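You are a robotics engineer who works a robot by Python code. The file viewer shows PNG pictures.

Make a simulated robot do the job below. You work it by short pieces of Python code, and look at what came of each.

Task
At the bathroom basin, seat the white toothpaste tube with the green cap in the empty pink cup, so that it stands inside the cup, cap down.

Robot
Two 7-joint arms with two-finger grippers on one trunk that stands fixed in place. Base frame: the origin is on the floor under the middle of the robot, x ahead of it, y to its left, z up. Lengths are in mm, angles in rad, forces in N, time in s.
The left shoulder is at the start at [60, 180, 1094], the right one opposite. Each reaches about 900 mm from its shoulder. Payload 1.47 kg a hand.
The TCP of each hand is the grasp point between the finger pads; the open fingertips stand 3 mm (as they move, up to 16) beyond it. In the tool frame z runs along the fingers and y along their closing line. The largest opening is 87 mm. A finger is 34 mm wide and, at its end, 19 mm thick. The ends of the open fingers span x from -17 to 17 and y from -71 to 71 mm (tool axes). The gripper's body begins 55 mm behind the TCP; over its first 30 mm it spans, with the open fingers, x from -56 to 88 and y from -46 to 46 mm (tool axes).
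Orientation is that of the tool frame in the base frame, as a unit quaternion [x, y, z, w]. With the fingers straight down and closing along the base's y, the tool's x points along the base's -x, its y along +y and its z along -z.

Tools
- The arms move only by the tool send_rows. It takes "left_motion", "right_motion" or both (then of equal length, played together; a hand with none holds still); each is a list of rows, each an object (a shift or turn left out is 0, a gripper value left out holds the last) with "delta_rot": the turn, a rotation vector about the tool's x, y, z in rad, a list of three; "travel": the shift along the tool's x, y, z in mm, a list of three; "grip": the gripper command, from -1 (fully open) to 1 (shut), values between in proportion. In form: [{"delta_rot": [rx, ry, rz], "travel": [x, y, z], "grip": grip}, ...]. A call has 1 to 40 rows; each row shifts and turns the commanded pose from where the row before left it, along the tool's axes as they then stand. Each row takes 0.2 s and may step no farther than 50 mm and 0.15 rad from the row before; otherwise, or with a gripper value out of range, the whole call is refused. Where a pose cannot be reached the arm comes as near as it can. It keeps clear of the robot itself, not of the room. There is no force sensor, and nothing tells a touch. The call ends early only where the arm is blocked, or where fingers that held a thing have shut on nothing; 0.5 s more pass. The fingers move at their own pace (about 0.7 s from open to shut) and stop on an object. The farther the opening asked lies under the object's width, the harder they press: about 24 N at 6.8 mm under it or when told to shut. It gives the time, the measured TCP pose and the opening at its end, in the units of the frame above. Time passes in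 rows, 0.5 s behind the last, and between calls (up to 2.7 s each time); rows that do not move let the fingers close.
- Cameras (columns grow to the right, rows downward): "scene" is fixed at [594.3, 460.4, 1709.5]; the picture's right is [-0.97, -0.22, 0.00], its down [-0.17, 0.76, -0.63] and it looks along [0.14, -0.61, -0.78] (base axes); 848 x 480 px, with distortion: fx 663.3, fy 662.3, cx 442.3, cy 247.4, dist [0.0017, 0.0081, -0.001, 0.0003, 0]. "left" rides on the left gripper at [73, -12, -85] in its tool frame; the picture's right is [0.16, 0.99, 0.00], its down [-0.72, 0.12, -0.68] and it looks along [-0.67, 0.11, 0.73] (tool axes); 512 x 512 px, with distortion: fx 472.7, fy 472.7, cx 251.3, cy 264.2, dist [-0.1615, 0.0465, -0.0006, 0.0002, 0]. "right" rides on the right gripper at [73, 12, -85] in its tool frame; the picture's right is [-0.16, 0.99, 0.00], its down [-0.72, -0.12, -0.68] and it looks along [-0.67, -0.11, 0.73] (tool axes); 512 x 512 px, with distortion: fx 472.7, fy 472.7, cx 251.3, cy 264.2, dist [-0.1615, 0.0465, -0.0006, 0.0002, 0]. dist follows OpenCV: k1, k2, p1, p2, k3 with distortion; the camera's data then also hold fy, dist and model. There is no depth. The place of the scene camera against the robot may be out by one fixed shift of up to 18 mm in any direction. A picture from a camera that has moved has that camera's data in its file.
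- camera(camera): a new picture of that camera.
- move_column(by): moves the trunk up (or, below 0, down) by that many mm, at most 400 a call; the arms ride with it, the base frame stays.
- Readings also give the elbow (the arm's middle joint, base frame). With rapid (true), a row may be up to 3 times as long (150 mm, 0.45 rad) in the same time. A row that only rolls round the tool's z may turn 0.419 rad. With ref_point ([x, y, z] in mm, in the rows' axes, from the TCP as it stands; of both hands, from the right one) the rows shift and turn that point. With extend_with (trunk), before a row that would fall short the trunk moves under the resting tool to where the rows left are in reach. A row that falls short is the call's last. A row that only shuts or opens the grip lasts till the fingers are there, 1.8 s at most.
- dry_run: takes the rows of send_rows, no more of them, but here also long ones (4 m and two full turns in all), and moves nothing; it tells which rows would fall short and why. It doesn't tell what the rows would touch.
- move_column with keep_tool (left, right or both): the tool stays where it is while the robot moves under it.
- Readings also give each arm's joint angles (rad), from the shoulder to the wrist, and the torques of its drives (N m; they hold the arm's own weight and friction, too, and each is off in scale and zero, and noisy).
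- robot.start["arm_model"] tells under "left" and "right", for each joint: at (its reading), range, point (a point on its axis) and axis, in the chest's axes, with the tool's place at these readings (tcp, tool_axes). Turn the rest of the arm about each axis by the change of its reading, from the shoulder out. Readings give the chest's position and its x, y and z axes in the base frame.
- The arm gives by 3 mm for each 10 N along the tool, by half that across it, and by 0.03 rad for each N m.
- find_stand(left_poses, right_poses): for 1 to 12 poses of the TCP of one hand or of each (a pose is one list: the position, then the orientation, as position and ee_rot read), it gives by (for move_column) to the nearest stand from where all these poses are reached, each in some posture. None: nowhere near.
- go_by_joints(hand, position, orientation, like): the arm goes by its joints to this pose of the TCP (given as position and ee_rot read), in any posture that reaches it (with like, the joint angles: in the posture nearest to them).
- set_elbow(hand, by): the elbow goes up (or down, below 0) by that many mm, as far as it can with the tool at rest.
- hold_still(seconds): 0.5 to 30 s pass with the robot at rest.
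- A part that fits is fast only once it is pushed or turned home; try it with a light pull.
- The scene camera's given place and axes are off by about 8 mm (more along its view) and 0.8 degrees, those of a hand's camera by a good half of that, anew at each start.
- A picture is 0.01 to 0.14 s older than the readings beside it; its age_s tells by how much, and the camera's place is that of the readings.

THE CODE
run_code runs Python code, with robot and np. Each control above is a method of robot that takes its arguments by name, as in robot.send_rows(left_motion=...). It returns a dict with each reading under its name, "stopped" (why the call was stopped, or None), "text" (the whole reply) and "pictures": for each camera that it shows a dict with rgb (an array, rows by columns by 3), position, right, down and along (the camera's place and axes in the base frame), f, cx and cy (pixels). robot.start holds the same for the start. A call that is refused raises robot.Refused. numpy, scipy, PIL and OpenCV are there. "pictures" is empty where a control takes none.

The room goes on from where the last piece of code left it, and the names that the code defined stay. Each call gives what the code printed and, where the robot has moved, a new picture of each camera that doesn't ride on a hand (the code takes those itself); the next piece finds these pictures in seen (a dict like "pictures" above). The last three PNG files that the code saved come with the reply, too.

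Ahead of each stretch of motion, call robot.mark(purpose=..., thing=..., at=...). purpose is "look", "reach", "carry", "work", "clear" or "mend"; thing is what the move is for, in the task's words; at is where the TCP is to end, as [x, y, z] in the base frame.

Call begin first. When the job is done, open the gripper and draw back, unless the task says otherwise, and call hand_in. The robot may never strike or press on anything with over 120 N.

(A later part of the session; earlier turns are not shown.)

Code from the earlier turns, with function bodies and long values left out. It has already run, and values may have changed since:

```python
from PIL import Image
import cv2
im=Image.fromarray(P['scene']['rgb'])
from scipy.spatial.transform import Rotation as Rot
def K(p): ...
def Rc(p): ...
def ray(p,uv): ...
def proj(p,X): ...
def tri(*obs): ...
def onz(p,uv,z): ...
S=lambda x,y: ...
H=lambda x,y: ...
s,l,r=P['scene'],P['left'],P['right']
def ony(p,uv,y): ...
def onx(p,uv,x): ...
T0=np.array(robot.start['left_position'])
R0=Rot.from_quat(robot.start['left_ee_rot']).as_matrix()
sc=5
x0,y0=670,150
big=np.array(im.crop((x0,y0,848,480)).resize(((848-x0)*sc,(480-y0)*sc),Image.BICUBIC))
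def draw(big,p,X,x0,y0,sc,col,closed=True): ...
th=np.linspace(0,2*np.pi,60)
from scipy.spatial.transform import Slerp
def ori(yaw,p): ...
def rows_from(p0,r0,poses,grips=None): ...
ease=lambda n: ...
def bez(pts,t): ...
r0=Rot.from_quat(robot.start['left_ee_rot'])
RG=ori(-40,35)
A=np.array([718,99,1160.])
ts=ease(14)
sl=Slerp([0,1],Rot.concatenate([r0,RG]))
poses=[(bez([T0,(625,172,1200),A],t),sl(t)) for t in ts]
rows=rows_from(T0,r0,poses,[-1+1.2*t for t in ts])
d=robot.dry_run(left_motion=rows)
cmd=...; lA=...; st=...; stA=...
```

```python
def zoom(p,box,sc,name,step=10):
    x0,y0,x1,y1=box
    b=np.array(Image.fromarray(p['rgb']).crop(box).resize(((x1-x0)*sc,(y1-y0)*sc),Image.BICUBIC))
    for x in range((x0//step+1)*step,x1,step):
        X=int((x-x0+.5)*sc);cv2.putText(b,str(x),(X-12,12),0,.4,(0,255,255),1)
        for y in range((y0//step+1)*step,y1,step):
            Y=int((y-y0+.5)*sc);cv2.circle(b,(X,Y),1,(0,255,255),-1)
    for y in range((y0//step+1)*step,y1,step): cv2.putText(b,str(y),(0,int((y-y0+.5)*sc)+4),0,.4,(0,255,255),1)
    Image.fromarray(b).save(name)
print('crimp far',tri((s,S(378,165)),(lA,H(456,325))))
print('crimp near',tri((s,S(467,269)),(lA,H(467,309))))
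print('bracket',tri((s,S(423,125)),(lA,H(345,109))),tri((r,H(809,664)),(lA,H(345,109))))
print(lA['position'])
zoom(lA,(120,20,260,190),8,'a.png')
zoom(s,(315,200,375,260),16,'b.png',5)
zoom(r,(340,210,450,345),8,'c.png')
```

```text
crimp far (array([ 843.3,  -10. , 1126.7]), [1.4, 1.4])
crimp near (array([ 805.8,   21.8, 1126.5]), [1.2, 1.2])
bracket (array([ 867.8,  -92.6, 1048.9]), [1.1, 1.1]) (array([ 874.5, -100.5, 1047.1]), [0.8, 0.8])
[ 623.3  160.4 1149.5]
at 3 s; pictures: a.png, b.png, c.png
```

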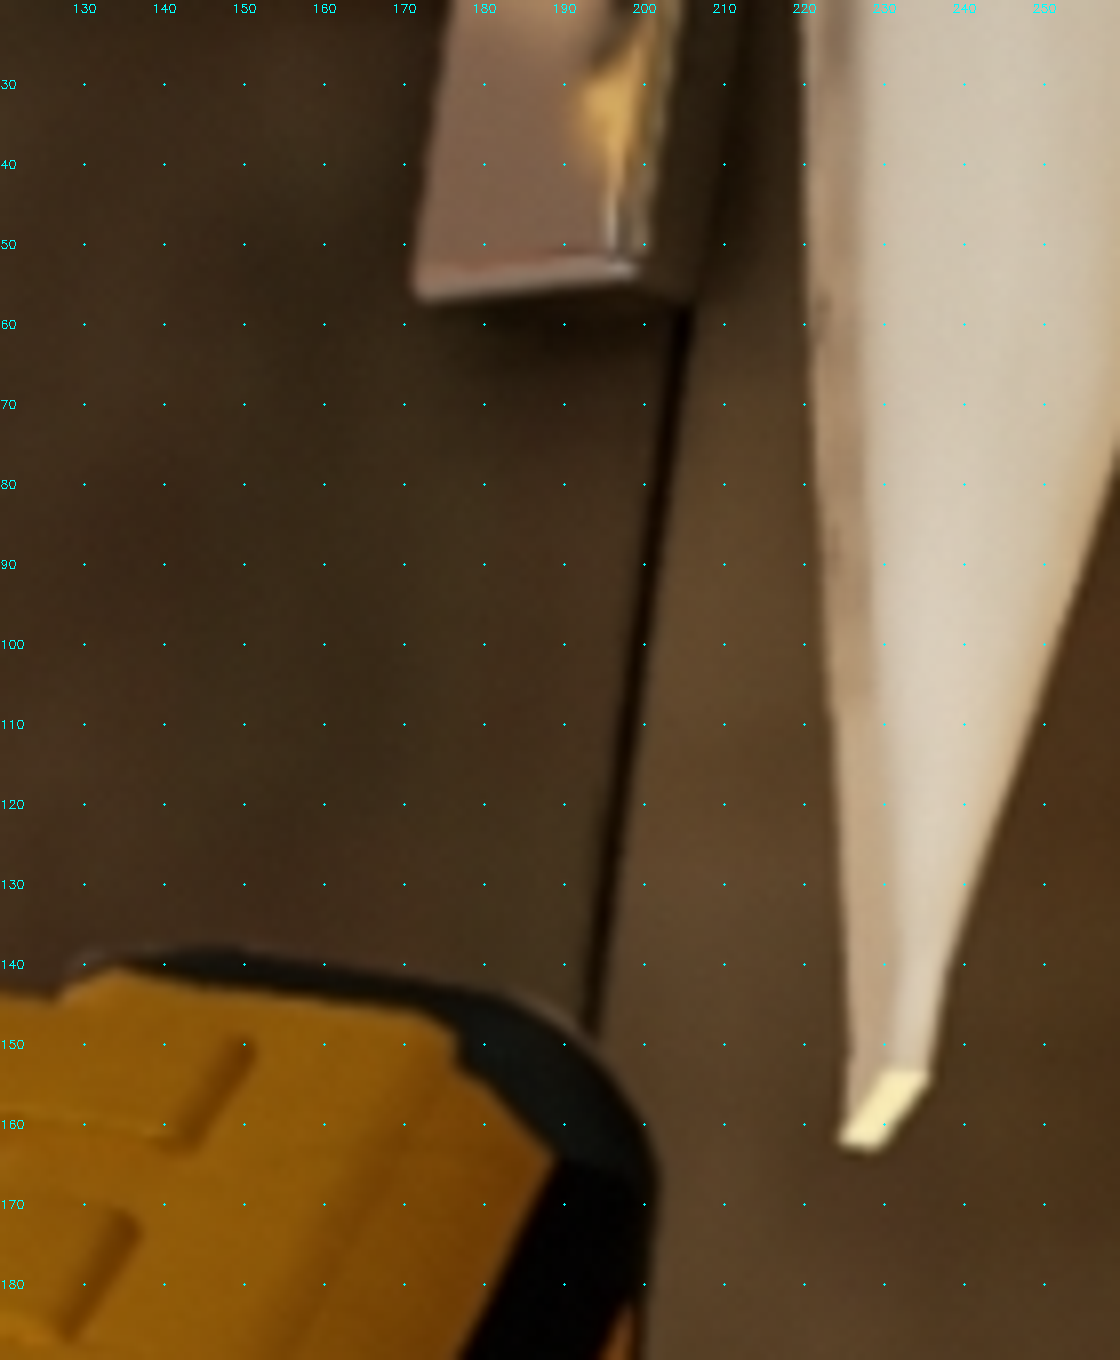

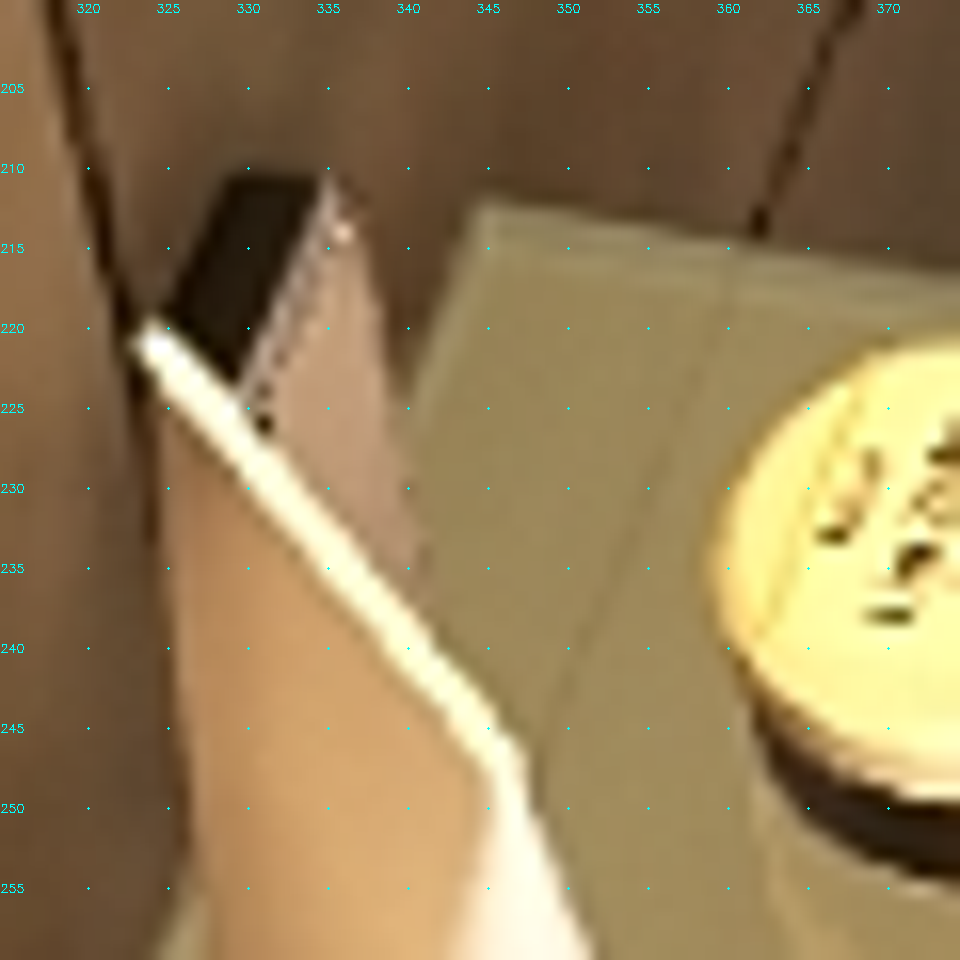

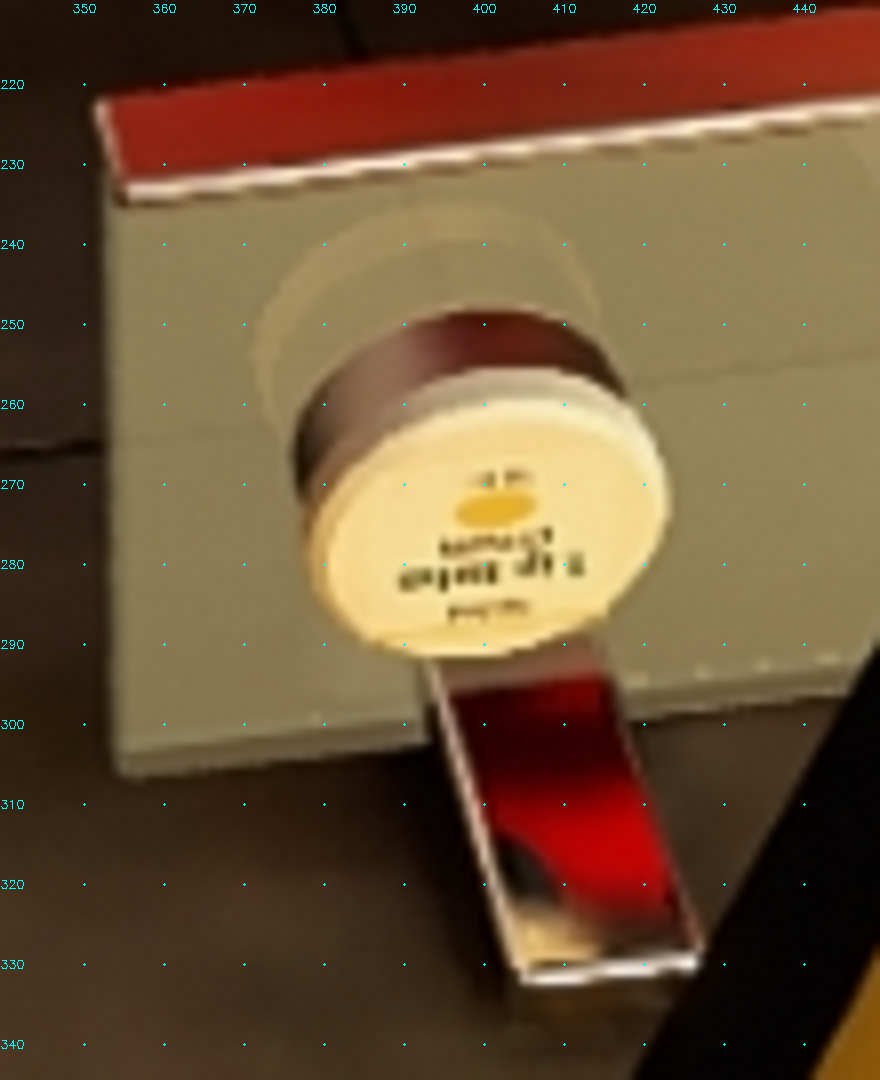

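```python
from scipy.optimize import least_squares
def adj(p,x):
    q=dict(p);R=Rc(p);U,_,Vt=np.linalg.svd(R);R=U@Vt
    q['position']=np.array(p['position'])+R.T@x[:3]
    R2=Rot.from_rotvec(x[3:]).as_matrix()@R;q['right'],q['down'],q['along']=R2;return q
def tool(st): return np.array(st['left_position']),Rot.from_quat(st['left_ee_rot'])
Z8=lambda x,y:(290+(x+.5)/8-.5,205+(y+.5)/8-.5)
obs={'far':[('s',(323.6,220.4)),('lA',(226.8,162.7))],
'near':[('s',(346.3,247.2)),('lA',(233,153.5))],
'brR':[('s',(335.7,211.7)),('lA',(172,55.5)),('r',(404.3,332))],
'brR2':[('lA',(199,52.8)),('r',(427,330))],
'back':[('s',(344.3,212)),('r',(354.2,306.5))],
'dot':[('s',S(607,216)),('r',(401.4,273))],
'fR':[('s',S(767,175)),('r',(355,233.7))],
'fL':[('s',S(478,1062)),('l',H(453,620))],
'bL1':[('s',S(78,899)),('l',H(426,793))],
'bL2':[('s',S(113,820)),('l',H(388,790))]}
names=list(obs);C0={'s':s,'l':l,'r':r,'lA':lA}
X0=np.array([tri(*[(C0[c],uv) for c,uv in obs[n]])[0] for n in names])
rimS=[Z8(*q) for q in [(41,980),(100,838),(200,762),(350,728),(500,772),(585,920),(540,1062),(440,1155),(290,1193),(150,1158),(65,1070)]]
rimL=[H(*q) for q in [(647,172),(700,134),(820,125),(900,133),(1000,152),(700,215),(800,241),(900,249),(1000,242)]]
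sym=[((291,621),(893,686)),((331,420),(824,484)),((378,328),(762,386)),((362,470),(768,533)),((353,592),(717,640))]
TA,RA=tool(stA)
F0=np.array([[17,25,-25],[17,22,-10],[17,20,5],[5,20,-10],[-10,20,-10]],float)
def circ_res(p,pts,c,rad):
    cc=proj(p,np.c_[c[0]+rad*np.cos(TH),c[1]+rad*np.sin(TH),c[2]+0*TH]).astype(np.float32)
    return [cv2.pointPolygonTest(cc,(float(a),float(b)),True) for a,b in pts]
TH=np.linspace(0,2*np.pi,180,endpoint=False)
def unpack(x):
    C={'s':adj(s,x[:6]*sc6),'l':adj(l,x[6:12]*sc6),'lA':adj(lA,x[6:12]*sc6),'r':adj(r,x[12:18]*sc6)}
    X=dict(zip(names,x[18:48].reshape(-1,3)));return C,X,x[48:52],x[52:].reshape(-1,3)
sc6=np.array([1,1,1,1e-3,1e-3,1e-3])
def res(x):
    C,X,cup,F=unpack(x)
    e=list(x[:6]/[8,8,10,9,9,9])+list(x[6:12]/[2.5,2.5,3,5,5,5])+list(x[12:18]/[2.5,2.5,3,5,5,5])
    for n in names:
        for c,uv in obs[n]: e+=list((proj(C[c],X[n])[0]-uv)/.8)
    e+=[(X['far'][2]-X['near'][2])/.5,(X['fR'][2]-X['fL'][2])/.7,(X['brR'][2]-X['bL1'][2])/.7,(X['brR2'][2]-X['bL2'][2])/.7]
    e+=circ_res(C['s'],rimS,cup[:3],cup[3])+circ_res(C['lA'],rimL,cup[:3],cup[3])
    for (a,b),f in zip(sym,F):
        e+=list((proj(C['lA'],TA+RA.apply(f*[1,-1,1]))[0]-H(*a))/1.5)+list((proj(C['lA'],TA+RA.apply(f))[0]-H(*b))/1.5)
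    e+=list((F[:3,0]-16.5)/1.5)
    return np.array(e)
x0=np.r_[np.zeros(18),X0.ravel(),800,110,1100,37,F0.ravel()]
def jac(x):
    return np.array([(res(x+d)-res(x-d))/.1 for d in np.eye(len(x))*.05]).T
sol=least_squares(res,x0,jac=jac)
C,X,cup,F=unpack(sol.x);np.set_printoptions(suppress=True,precision=1)
print(sol.cost,sol.x[:18]);print(X);print(cup);print(F)
sd=np.sqrt(np.diag(np.linalg.inv(sol.jac.T@sol.jac)));print(sd[18:24],sd[48:52])
top=(X['far']+X['near'])/2;dd=X['far']-X['near'];print(top,np.degrees(np.arctan2(dd[1],dd[0])),np.linalg.norm(dd))
zs=X['back'][2]
big=np.array(im.crop((280,200,400,410)).resize((720,1260),Image.BICUBIC))
ci=lambda c,z,rad:np.c_[c[0]+rad*np.cos(TH),c[1]+rad*np.sin(TH),z+0*TH]
for q in [ci(cup,cup[2],cup[3]),ci(cup,zs,cup[3]-2),ci(top,zs,15),ci(top,zs+20,16)]: draw(big,C['s'],q,280,200,6,(0,255,255))
Image.fromarray(big).save('s.png')
```

```text
20.736310520029168 [  4.6  -1.6  -0.1  -7.2   0.9   1.7  -5.5   0.6   7.2 -11.3  -3.3   7.
   0.4  -1.4   0.7  -3.1  -0.4   1.6]
{'far': array([ 844.1,  -19. , 1126.7]), 'near': array([ 805.2,   14.4, 1126.7]), 'brR': array([ 867.7, -100.7, 1049.3]), 'brR2': array([ 868.6,  -75.5, 1049.4]), 'back': array([ 877.1, -148.1,  996.1]), 'dot': array([ 805.4, -101.3, 1019.8]), 'fR': array([ 760.3, -147.1, 1001.6]), 'fL': array([ 758.6,  190.1, 1001.7]), 'bL1': array([ 866.4,  189. , 1049.1]), 'bL2': array([ 866.5,  165.4, 1049.4])}
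[ 798.2  102.7 1102.7   37.3]
[[ 16.9  22.6 -36.6]
 [ 16.9  23.1 -12.5]
 [ 16.5  20.7   4.4]
 [ 10.4  20.  -12. ]
 [ -5.4  19.8 -12.6]]
[2.5 2.  2.2 2.1 1.7 2.1] [1.9 1.  2.2 0.5]
[ 824.7   -2.3 1126.7] -40.64165650525017 51.27340789189548
at 3 s; pictures: s.png
```

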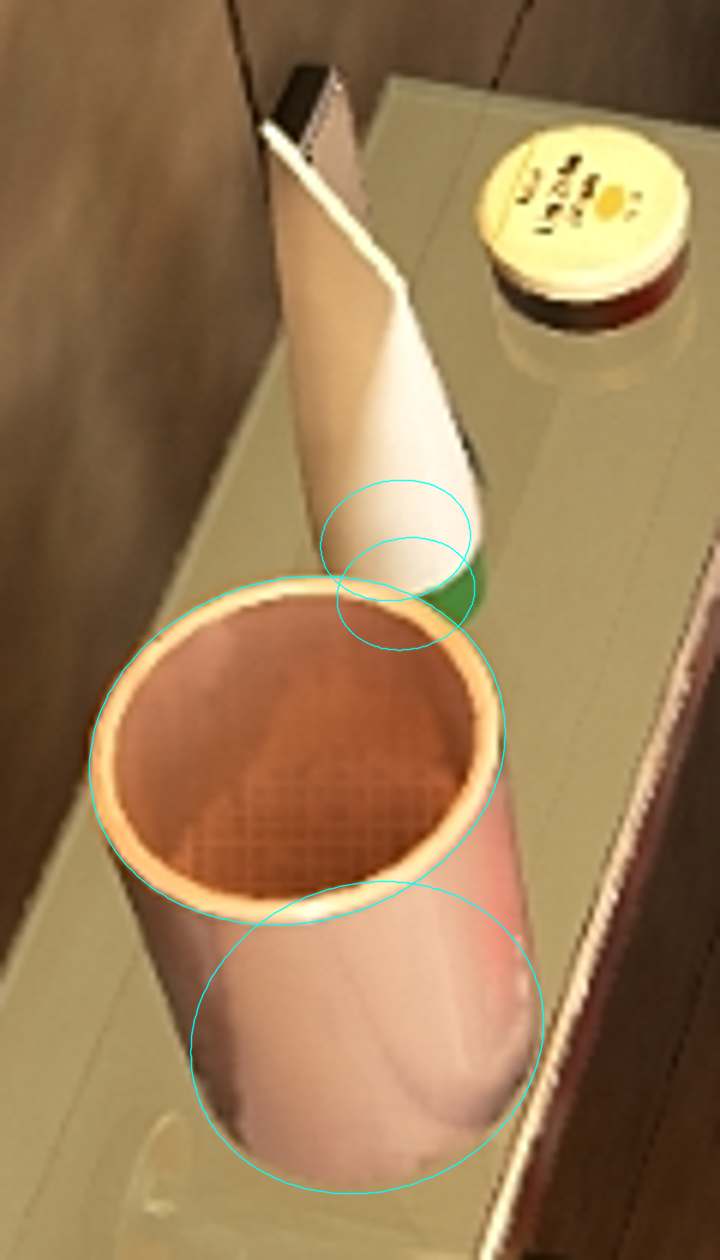

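```python
yaw=-40.5;RG=ori(yaw,35);U=np.array([np.cos(np.radians(yaw)),np.sin(np.radians(yaw)),0]);V=np.array([-U[1],U[0],0]);Zv=np.array([0,0,1.])
def move(ctrl,n,R=None,grips=None):
    global cmd,st
    R=R if R is not None else cmd[1]
    sl=Slerp([0,1],Rot.concatenate([cmd[1],R]))
    poses=[(bez([cmd[0]]+list(ctrl),t),sl(min(t,1))) for t in ease(n)]
    rows=rows_from(cmd[0],cmd[1],poses,grips)
    d=robot.dry_run(left_motion=rows)
    assert 'every row' in d['text'],d['text']
    st=robot.send_rows(left_motion=rows);cmd=(np.array(ctrl[-1],float),R)
    print('cmd',cmd[0]);print('\n'.join(q for q in st['text'].split('\n') if not q.startswith('right')));print('stopped',st['stopped'])
def look():
    a=robot.camera(camera='left')['pictures']['left'];b=robot.camera(camera='scene')['pictures']['scene']
    Image.fromarray(a['rgb']).resize((1024,1024),Image.LANCZOS).save('left.png')
    Image.fromarray(b['rgb']).crop((230,130,490,420)).resize((1040,1160),Image.BICUBIC).save('s.png')
    return a,b
B=top-45*U;B[2]=1133
robot.mark(purpose='reach',thing='white toothpaste tube with the green cap',at=B.tolist())
move([B],7,RG)
stB=st;lB,sB=look()
print(proj(adj(lB,sol.x[6:12]*sc6),[X['far'],X['near']])*2+.5)
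```

```text
cmd [ 790.5   26.9 1133. ]
clock: 5.0
left_position: [790.5, 27.5, 1132.0]
left_ee_rot: [0.308, 0.833, -0.157, 0.432]
left_grip_width: 37.3
left_joint angles: [0.007, 0.85, 0.319, 1.14, -0.024, 0.442, -0.707]
left_joint torques: [-9.09, -22.81, 5.15, -7.11, 0.31, -0.88, 0.0]
left_elbow: [361.6, 242.2, 1297.5]
left joints allow a turn about the tool's z of: [2.793, -4.363]
trunk travel left (down, up): [-93.0, 137.0]
chest position: [30.4, 0.7, 1094.4]
chest axes: [[1.0, 0.0, -0.0002], [0.0, 1.0, 0.0], [0.0002, 0.0, 1.0]]
stopped None
[[502.1 435. ]
 [538.9 446.4]]
at 5 s; pictures: scene, left.png, s.png
```

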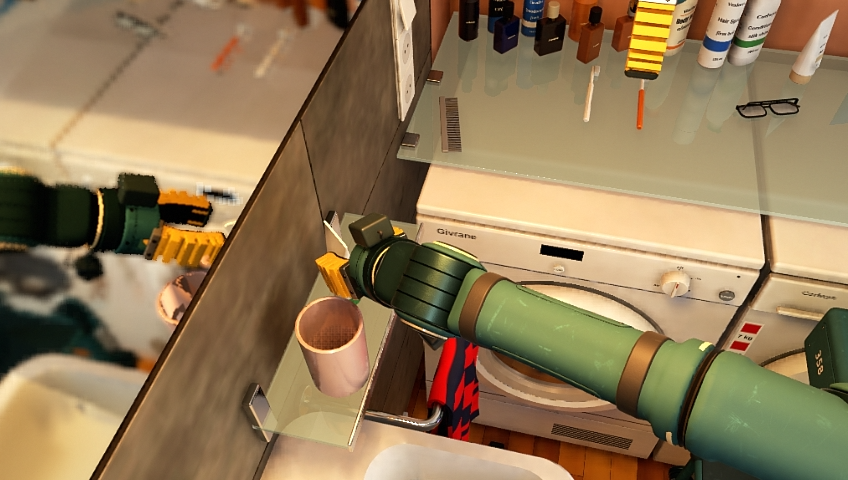

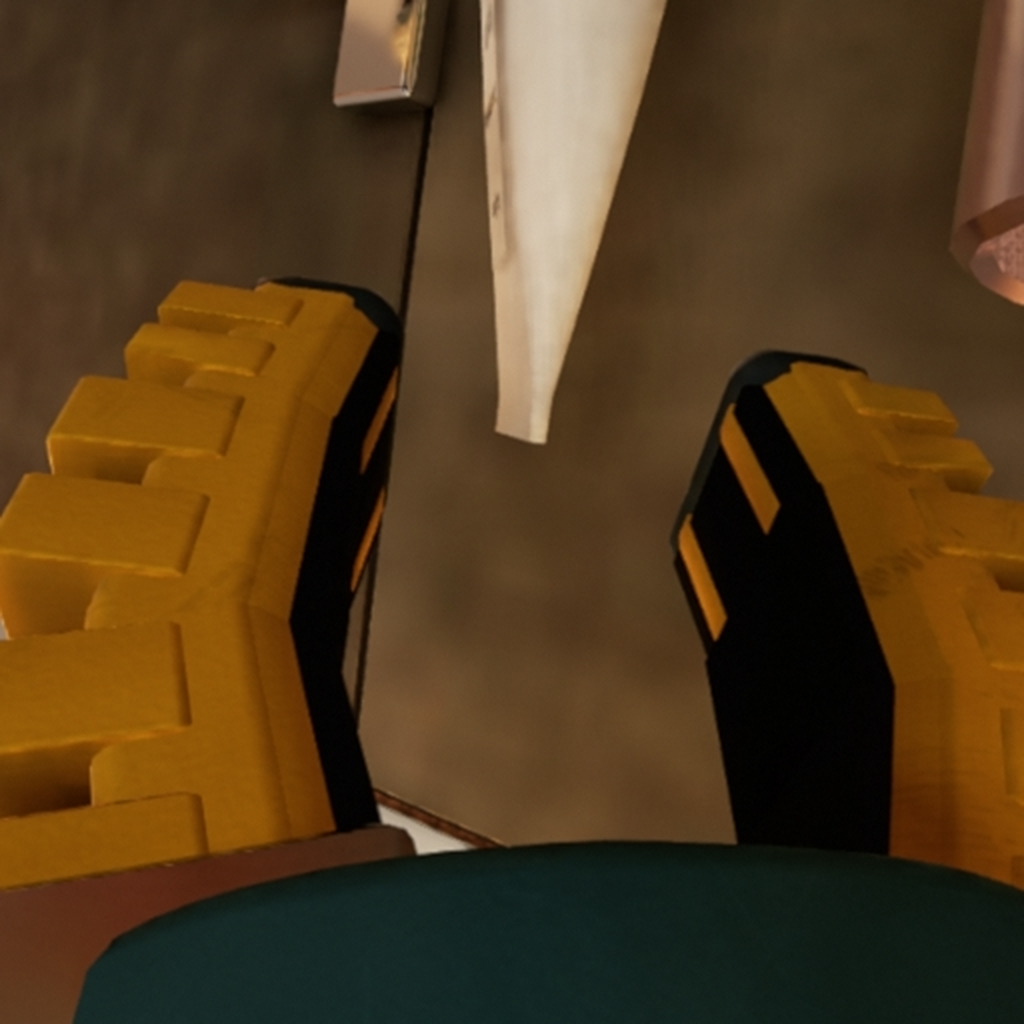

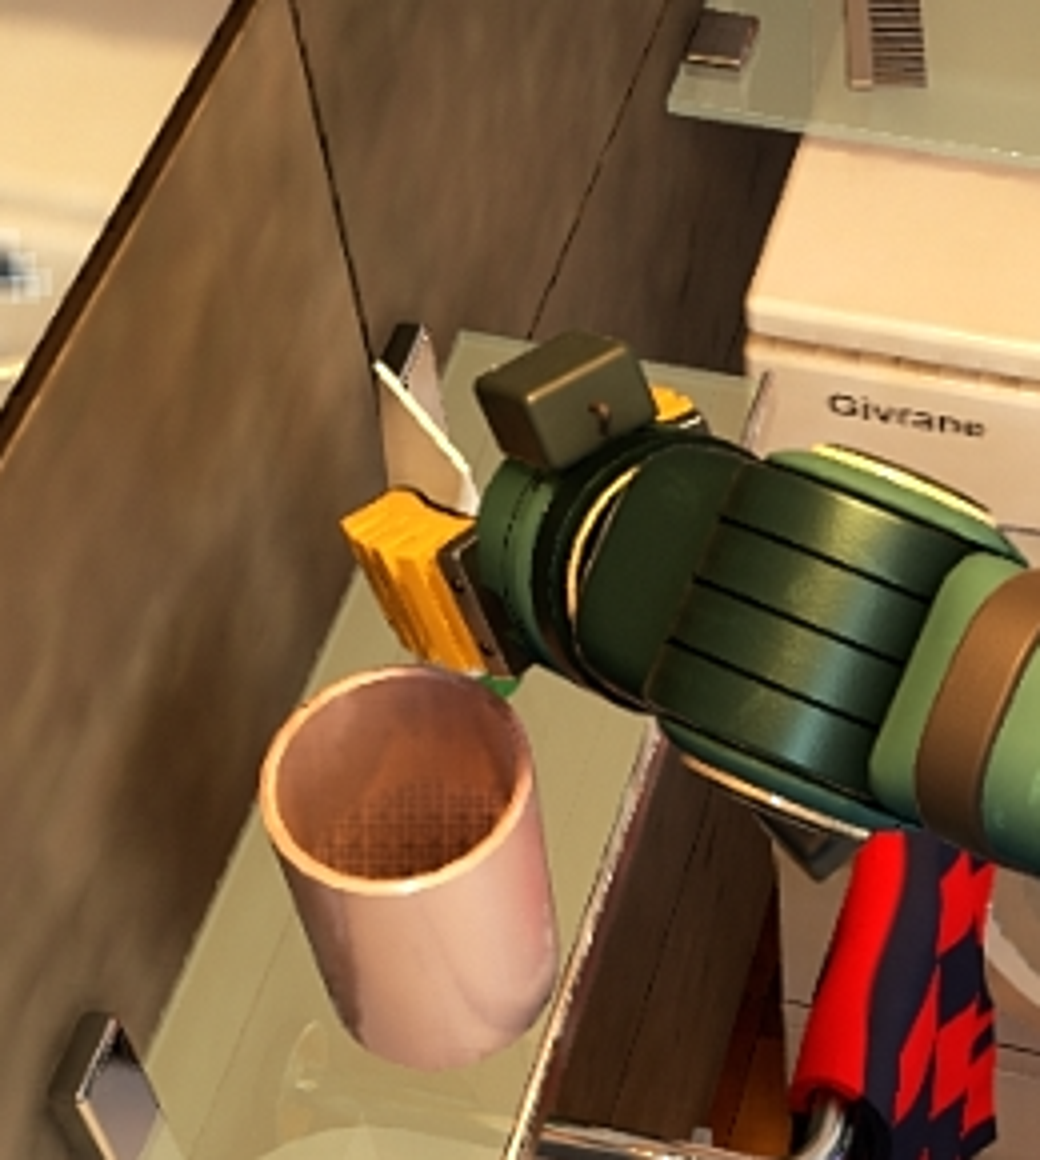

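```python
TB,RB=tool(stB)
print(proj(C['s'],TB+RB.apply([73,-12,-85])))
for z in [1090,1100,1110,1120,1130,1140]:
    for uv in [(435,350),(420,335)]:
        q=onz(C['s'],uv,z);print(z,uv,RB.inv().apply(q-TB),((q-TB)@U).round(1))
print('cup u,v',(cup[:3]-top)@U,(cup[:3]-top)@V)
Image.fromarray(sB['rgb']).crop((0,140,260,340)).resize((1040,800),Image.BICUBIC).save('m.png')
```

```text
[[421.1 322.8]]
1090 (435, 350) [110.3 -15.2 -83.3] -131.7
1090 (420, 335) [ 95.8 -13.2 -62.9] -106.6
1100 (435, 350) [104.9 -11.8 -93. ] -136.5
1100 (420, 335) [ 90.7  -9.8 -72.9] -111.9
1110 (435, 350) [  99.6   -8.3 -102.7] -141.4
1110 (420, 335) [ 85.6  -6.3 -83. ] -117.2
1120 (435, 350) [  94.2   -4.8 -112.4] -146.1
1120 (420, 335) [ 80.5  -2.9 -93. ] -122.4
1130 (435, 350) [  88.9   -1.3 -122.2] -151.1
1130 (420, 335) [  75.3    0.6 -103. ] -127.6
1140 (435, 350) [  83.5    2.2 -131.8] -155.8
1140 (420, 335) [  70.2    4.  -113.1] -132.8
cup u,v -88.34953014940838 62.61609447813684
at 5 s; pictures: m.png
```

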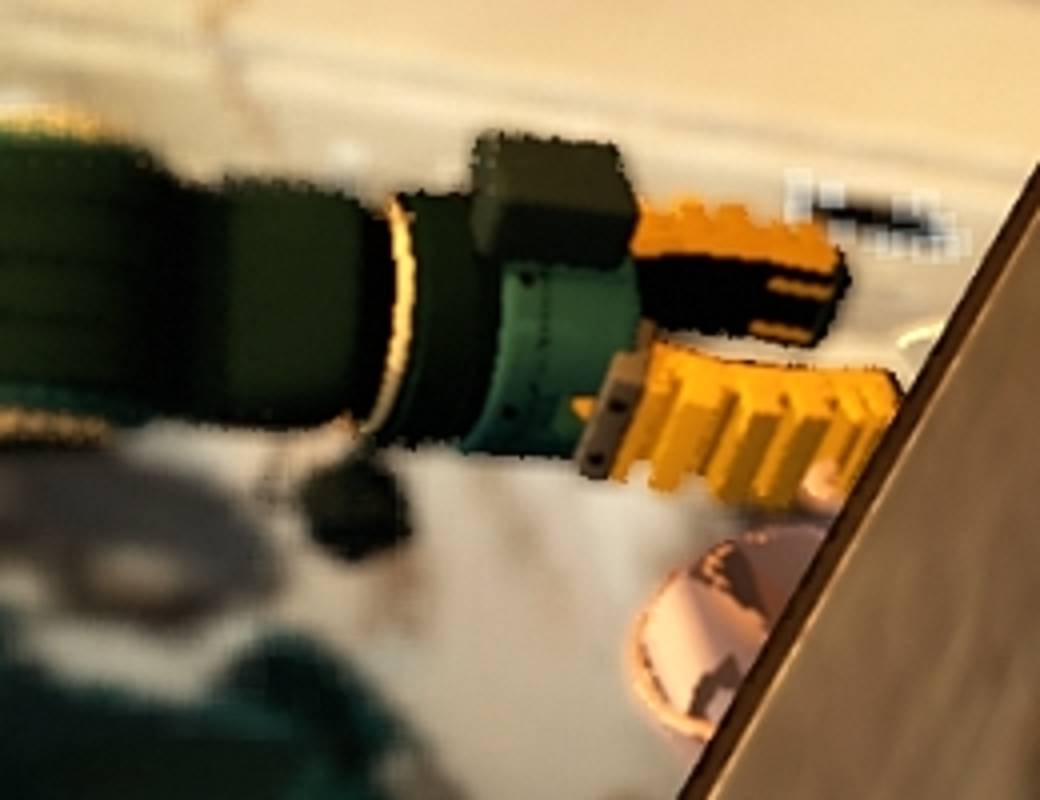

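```python
G=top-1.5*U;G[2]=1118.5
robot.mark(purpose='reach',thing='white toothpaste tube with the green cap',at=G.tolist())
move([G],5)
stG=st;lG,sG=look()
print(proj(adj(lG,sol.x[6:12]*sc6),[X['far'],X['near']])*2+.5)
TG,RGm=tool(stG);print('crimp in tool',RGm.inv().apply(X['far']-TG),RGm.inv().apply(X['near']-TG))
```

```text
cmd [ 823.5   -1.3 1118.5]
clock: 6.4
left_position: [822.8, -1.4, 1116.3]
left_ee_rot: [0.307, 0.832, -0.157, 0.433]
left_grip_width: 37.3
left_joint angles: [-0.063, 0.998, 0.288, 0.913, -0.042, 0.51, -0.684]
left_joint torques: [-10.34, -23.77, 4.52, -7.08, 0.3, -0.73, 0.0]
left_elbow: [384.8, 207.5, 1259.2]
left joints allow a turn about the tool's z of: [2.793, -4.189]
trunk travel left (down, up): [-93.0, 137.0]
chest position: [30.1, 0.8, 1094.4]
chest axes: [[1.0, 0.0, 0.0001], [0.0, 1.0, -0.0001], [-0.0001, 0.0001, 1.0]]
stopped None
[[513.1 547.7]
 [573.1 633.8]]
crimp in tool [-24.4   0.4  16.7] [  5.1   0.7 -25.3]
at 6 s; pictures: scene, left.png, s.png
```

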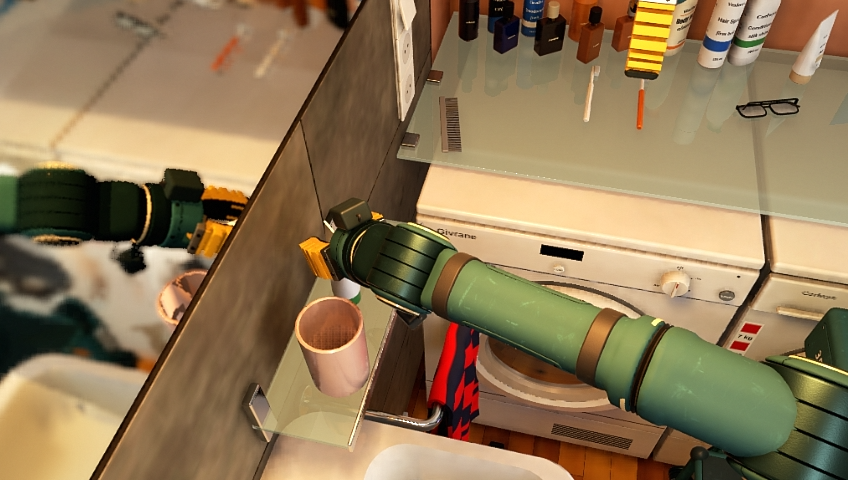

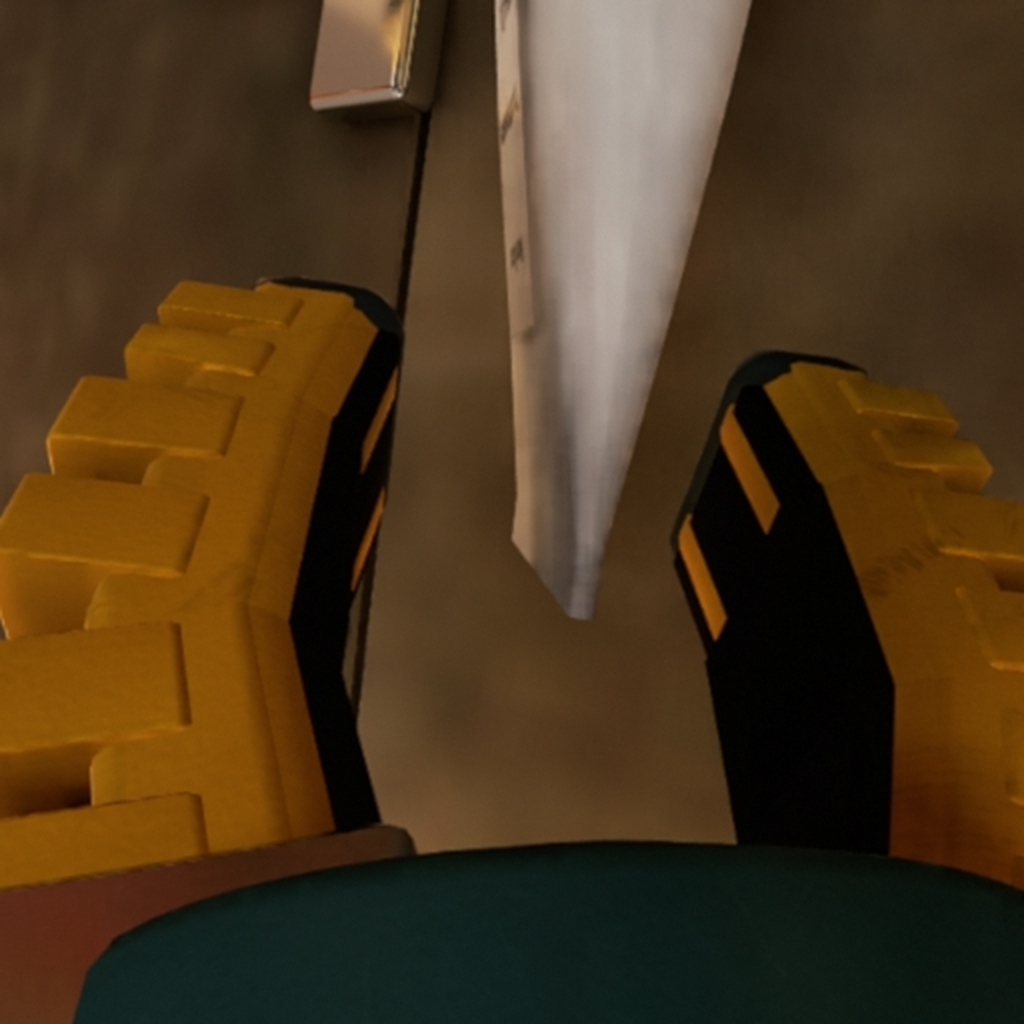

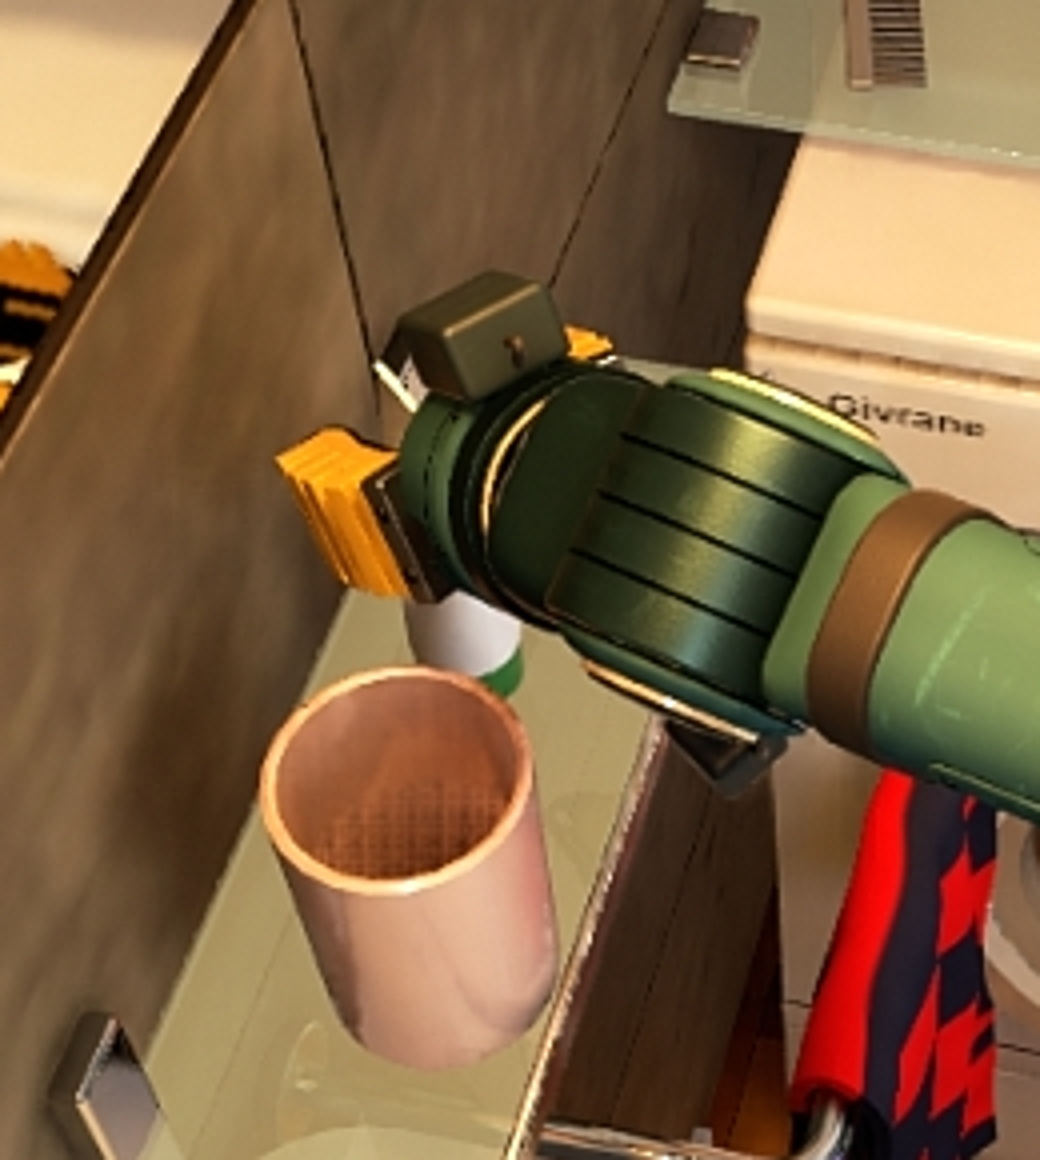

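```python
G2=G+1.0*V
robot.mark(purpose='reach',thing='white toothpaste tube with the green cap',at=G2.tolist())
move([G2],4,grips=[0.5,0.7,0.85,1.0])
stC=st;lC,sC=look()
```

```text
cmd [ 824.2   -0.6 1118.5]
clock: 8.3
left_position: [823.8, -1.7, 1117.3]
left_ee_rot: [0.308, 0.832, -0.159, 0.434]
left_grip_width: 2.1
left_joint angles: [-0.063, 1.0, 0.288, 0.906, -0.042, 0.515, -0.686]
left_joint torques: [-9.63, -23.78, 4.63, -6.61, 0.34, -0.8, -0.03]
left_elbow: [384.8, 207.5, 1259.2]
left joints allow a turn about the tool's z of: [2.793, -4.189]
trunk travel left (down, up): [-93.0, 137.0]
chest position: [30.1, 0.7, 1094.4]
chest axes: [[1.0, 0.0, 0.0001], [0.0, 1.0, 0.0], [-0.0001, 0.0, 1.0]]
stopped None
at 8 s; pictures: scene, left.png, s.png
```

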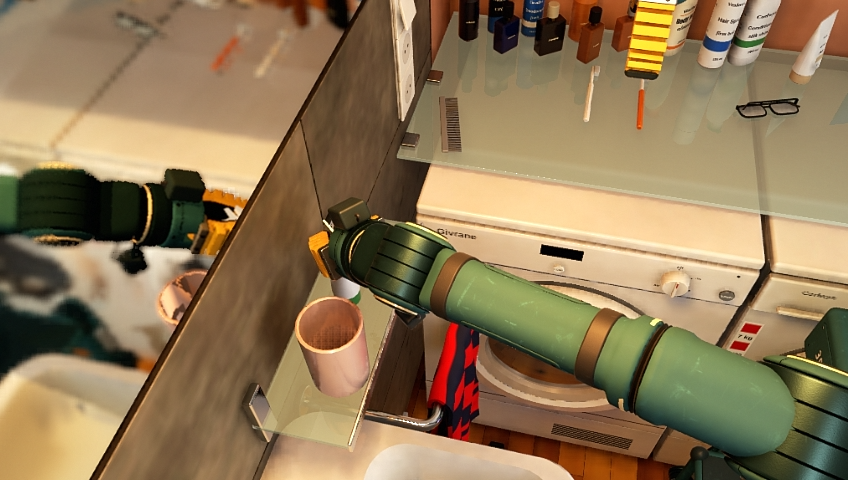

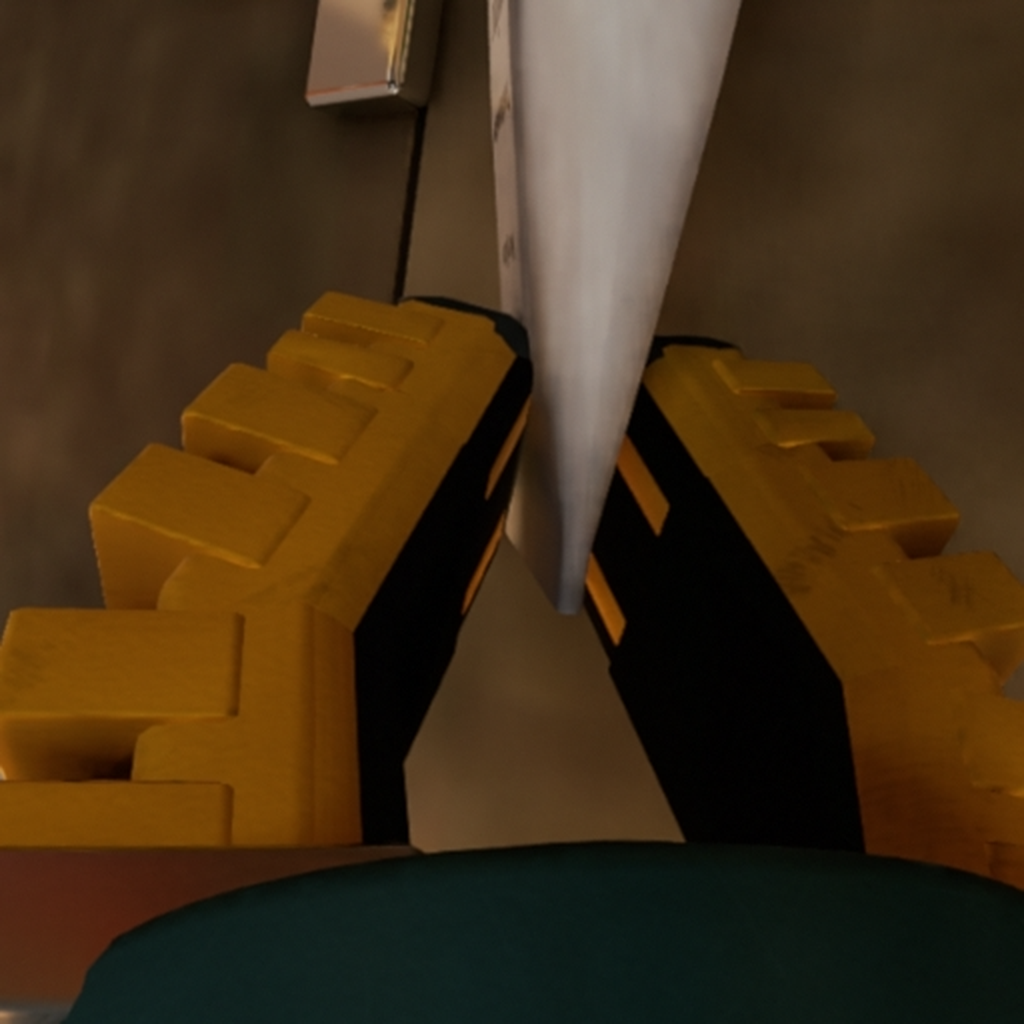

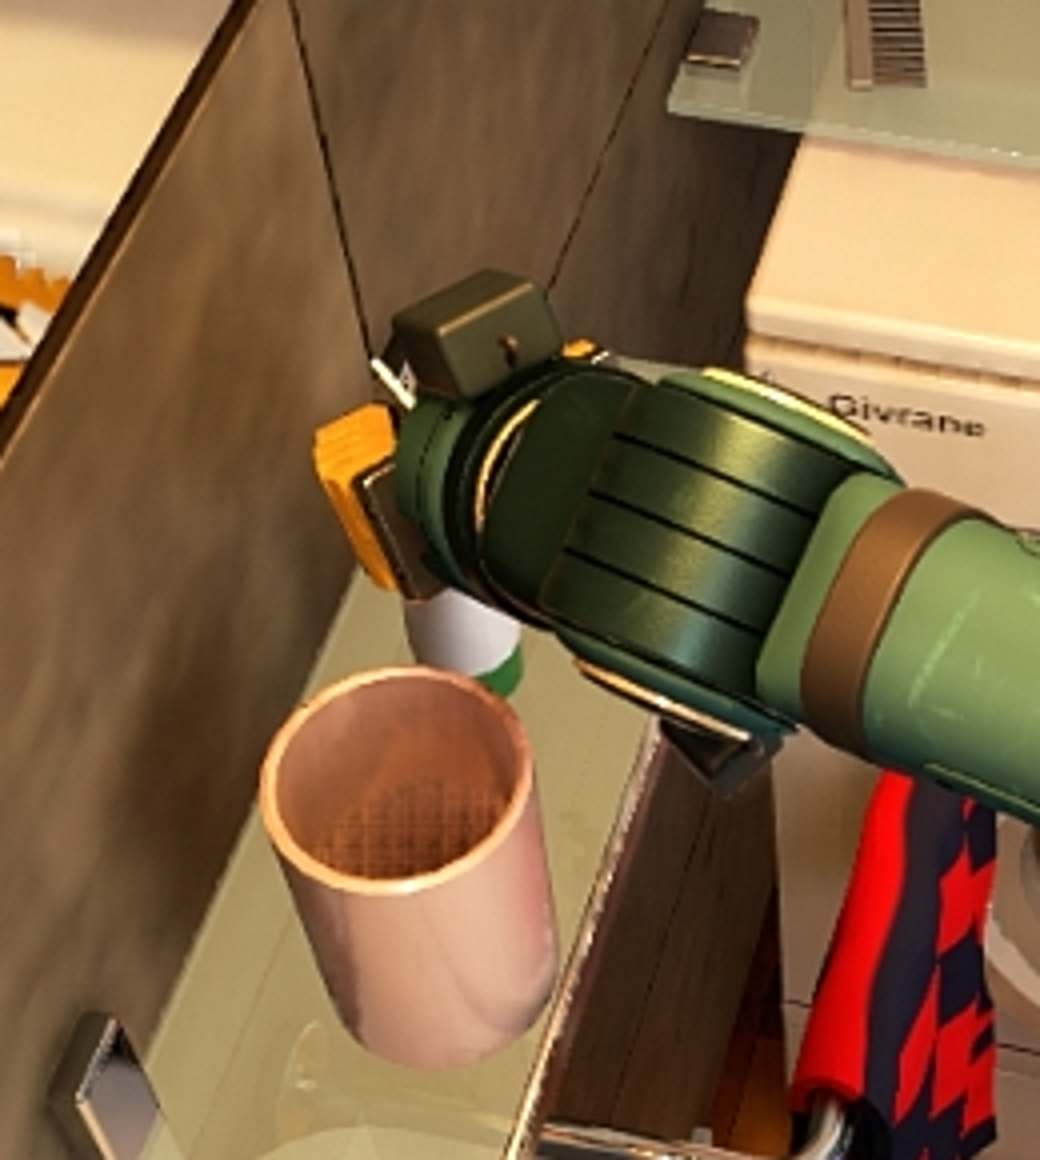

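```python
L1=G2+np.array([-4,3,40.])
robot.mark(purpose='carry',thing='white toothpaste tube with the green cap',at=L1.tolist())
move([L1],4)
stL=st;lL,sL=look()
Image.fromarray(np.concatenate([lC['rgb'][:340,190:400],lL['rgb'][:340,190:400]],1)).resize((1260,1020),Image.BICUBIC).save('d.png')
```

```text
cmd [ 820.2    2.4 1158.5]
clock: 9.5
left_position: [819.9, 1.1, 1155.6]
left_ee_rot: [0.308, 0.833, -0.158, 0.432]
left_grip_width: 0.2
left_joint angles: [-0.091, 0.962, 0.272, 0.859, -0.045, 0.593, -0.649]
left_joint torques: [-9.97, -24.04, 4.51, -7.75, 0.43, -0.9, -0.06]
left_elbow: [378.1, 206.8, 1277.1]
left joints allow a turn about the tool's z of: [2.793, -4.014]
trunk travel left (down, up): [-93.0, 137.0]
chest position: [30.2, 0.6, 1094.4]
chest axes: [[1.0, 0.0, 0.0], [0.0, 1.0, 0.0001], [0.0, -0.0001, 1.0]]
stopped None
at 9 s; pictures: scene, left.png, s.png, d.png
```

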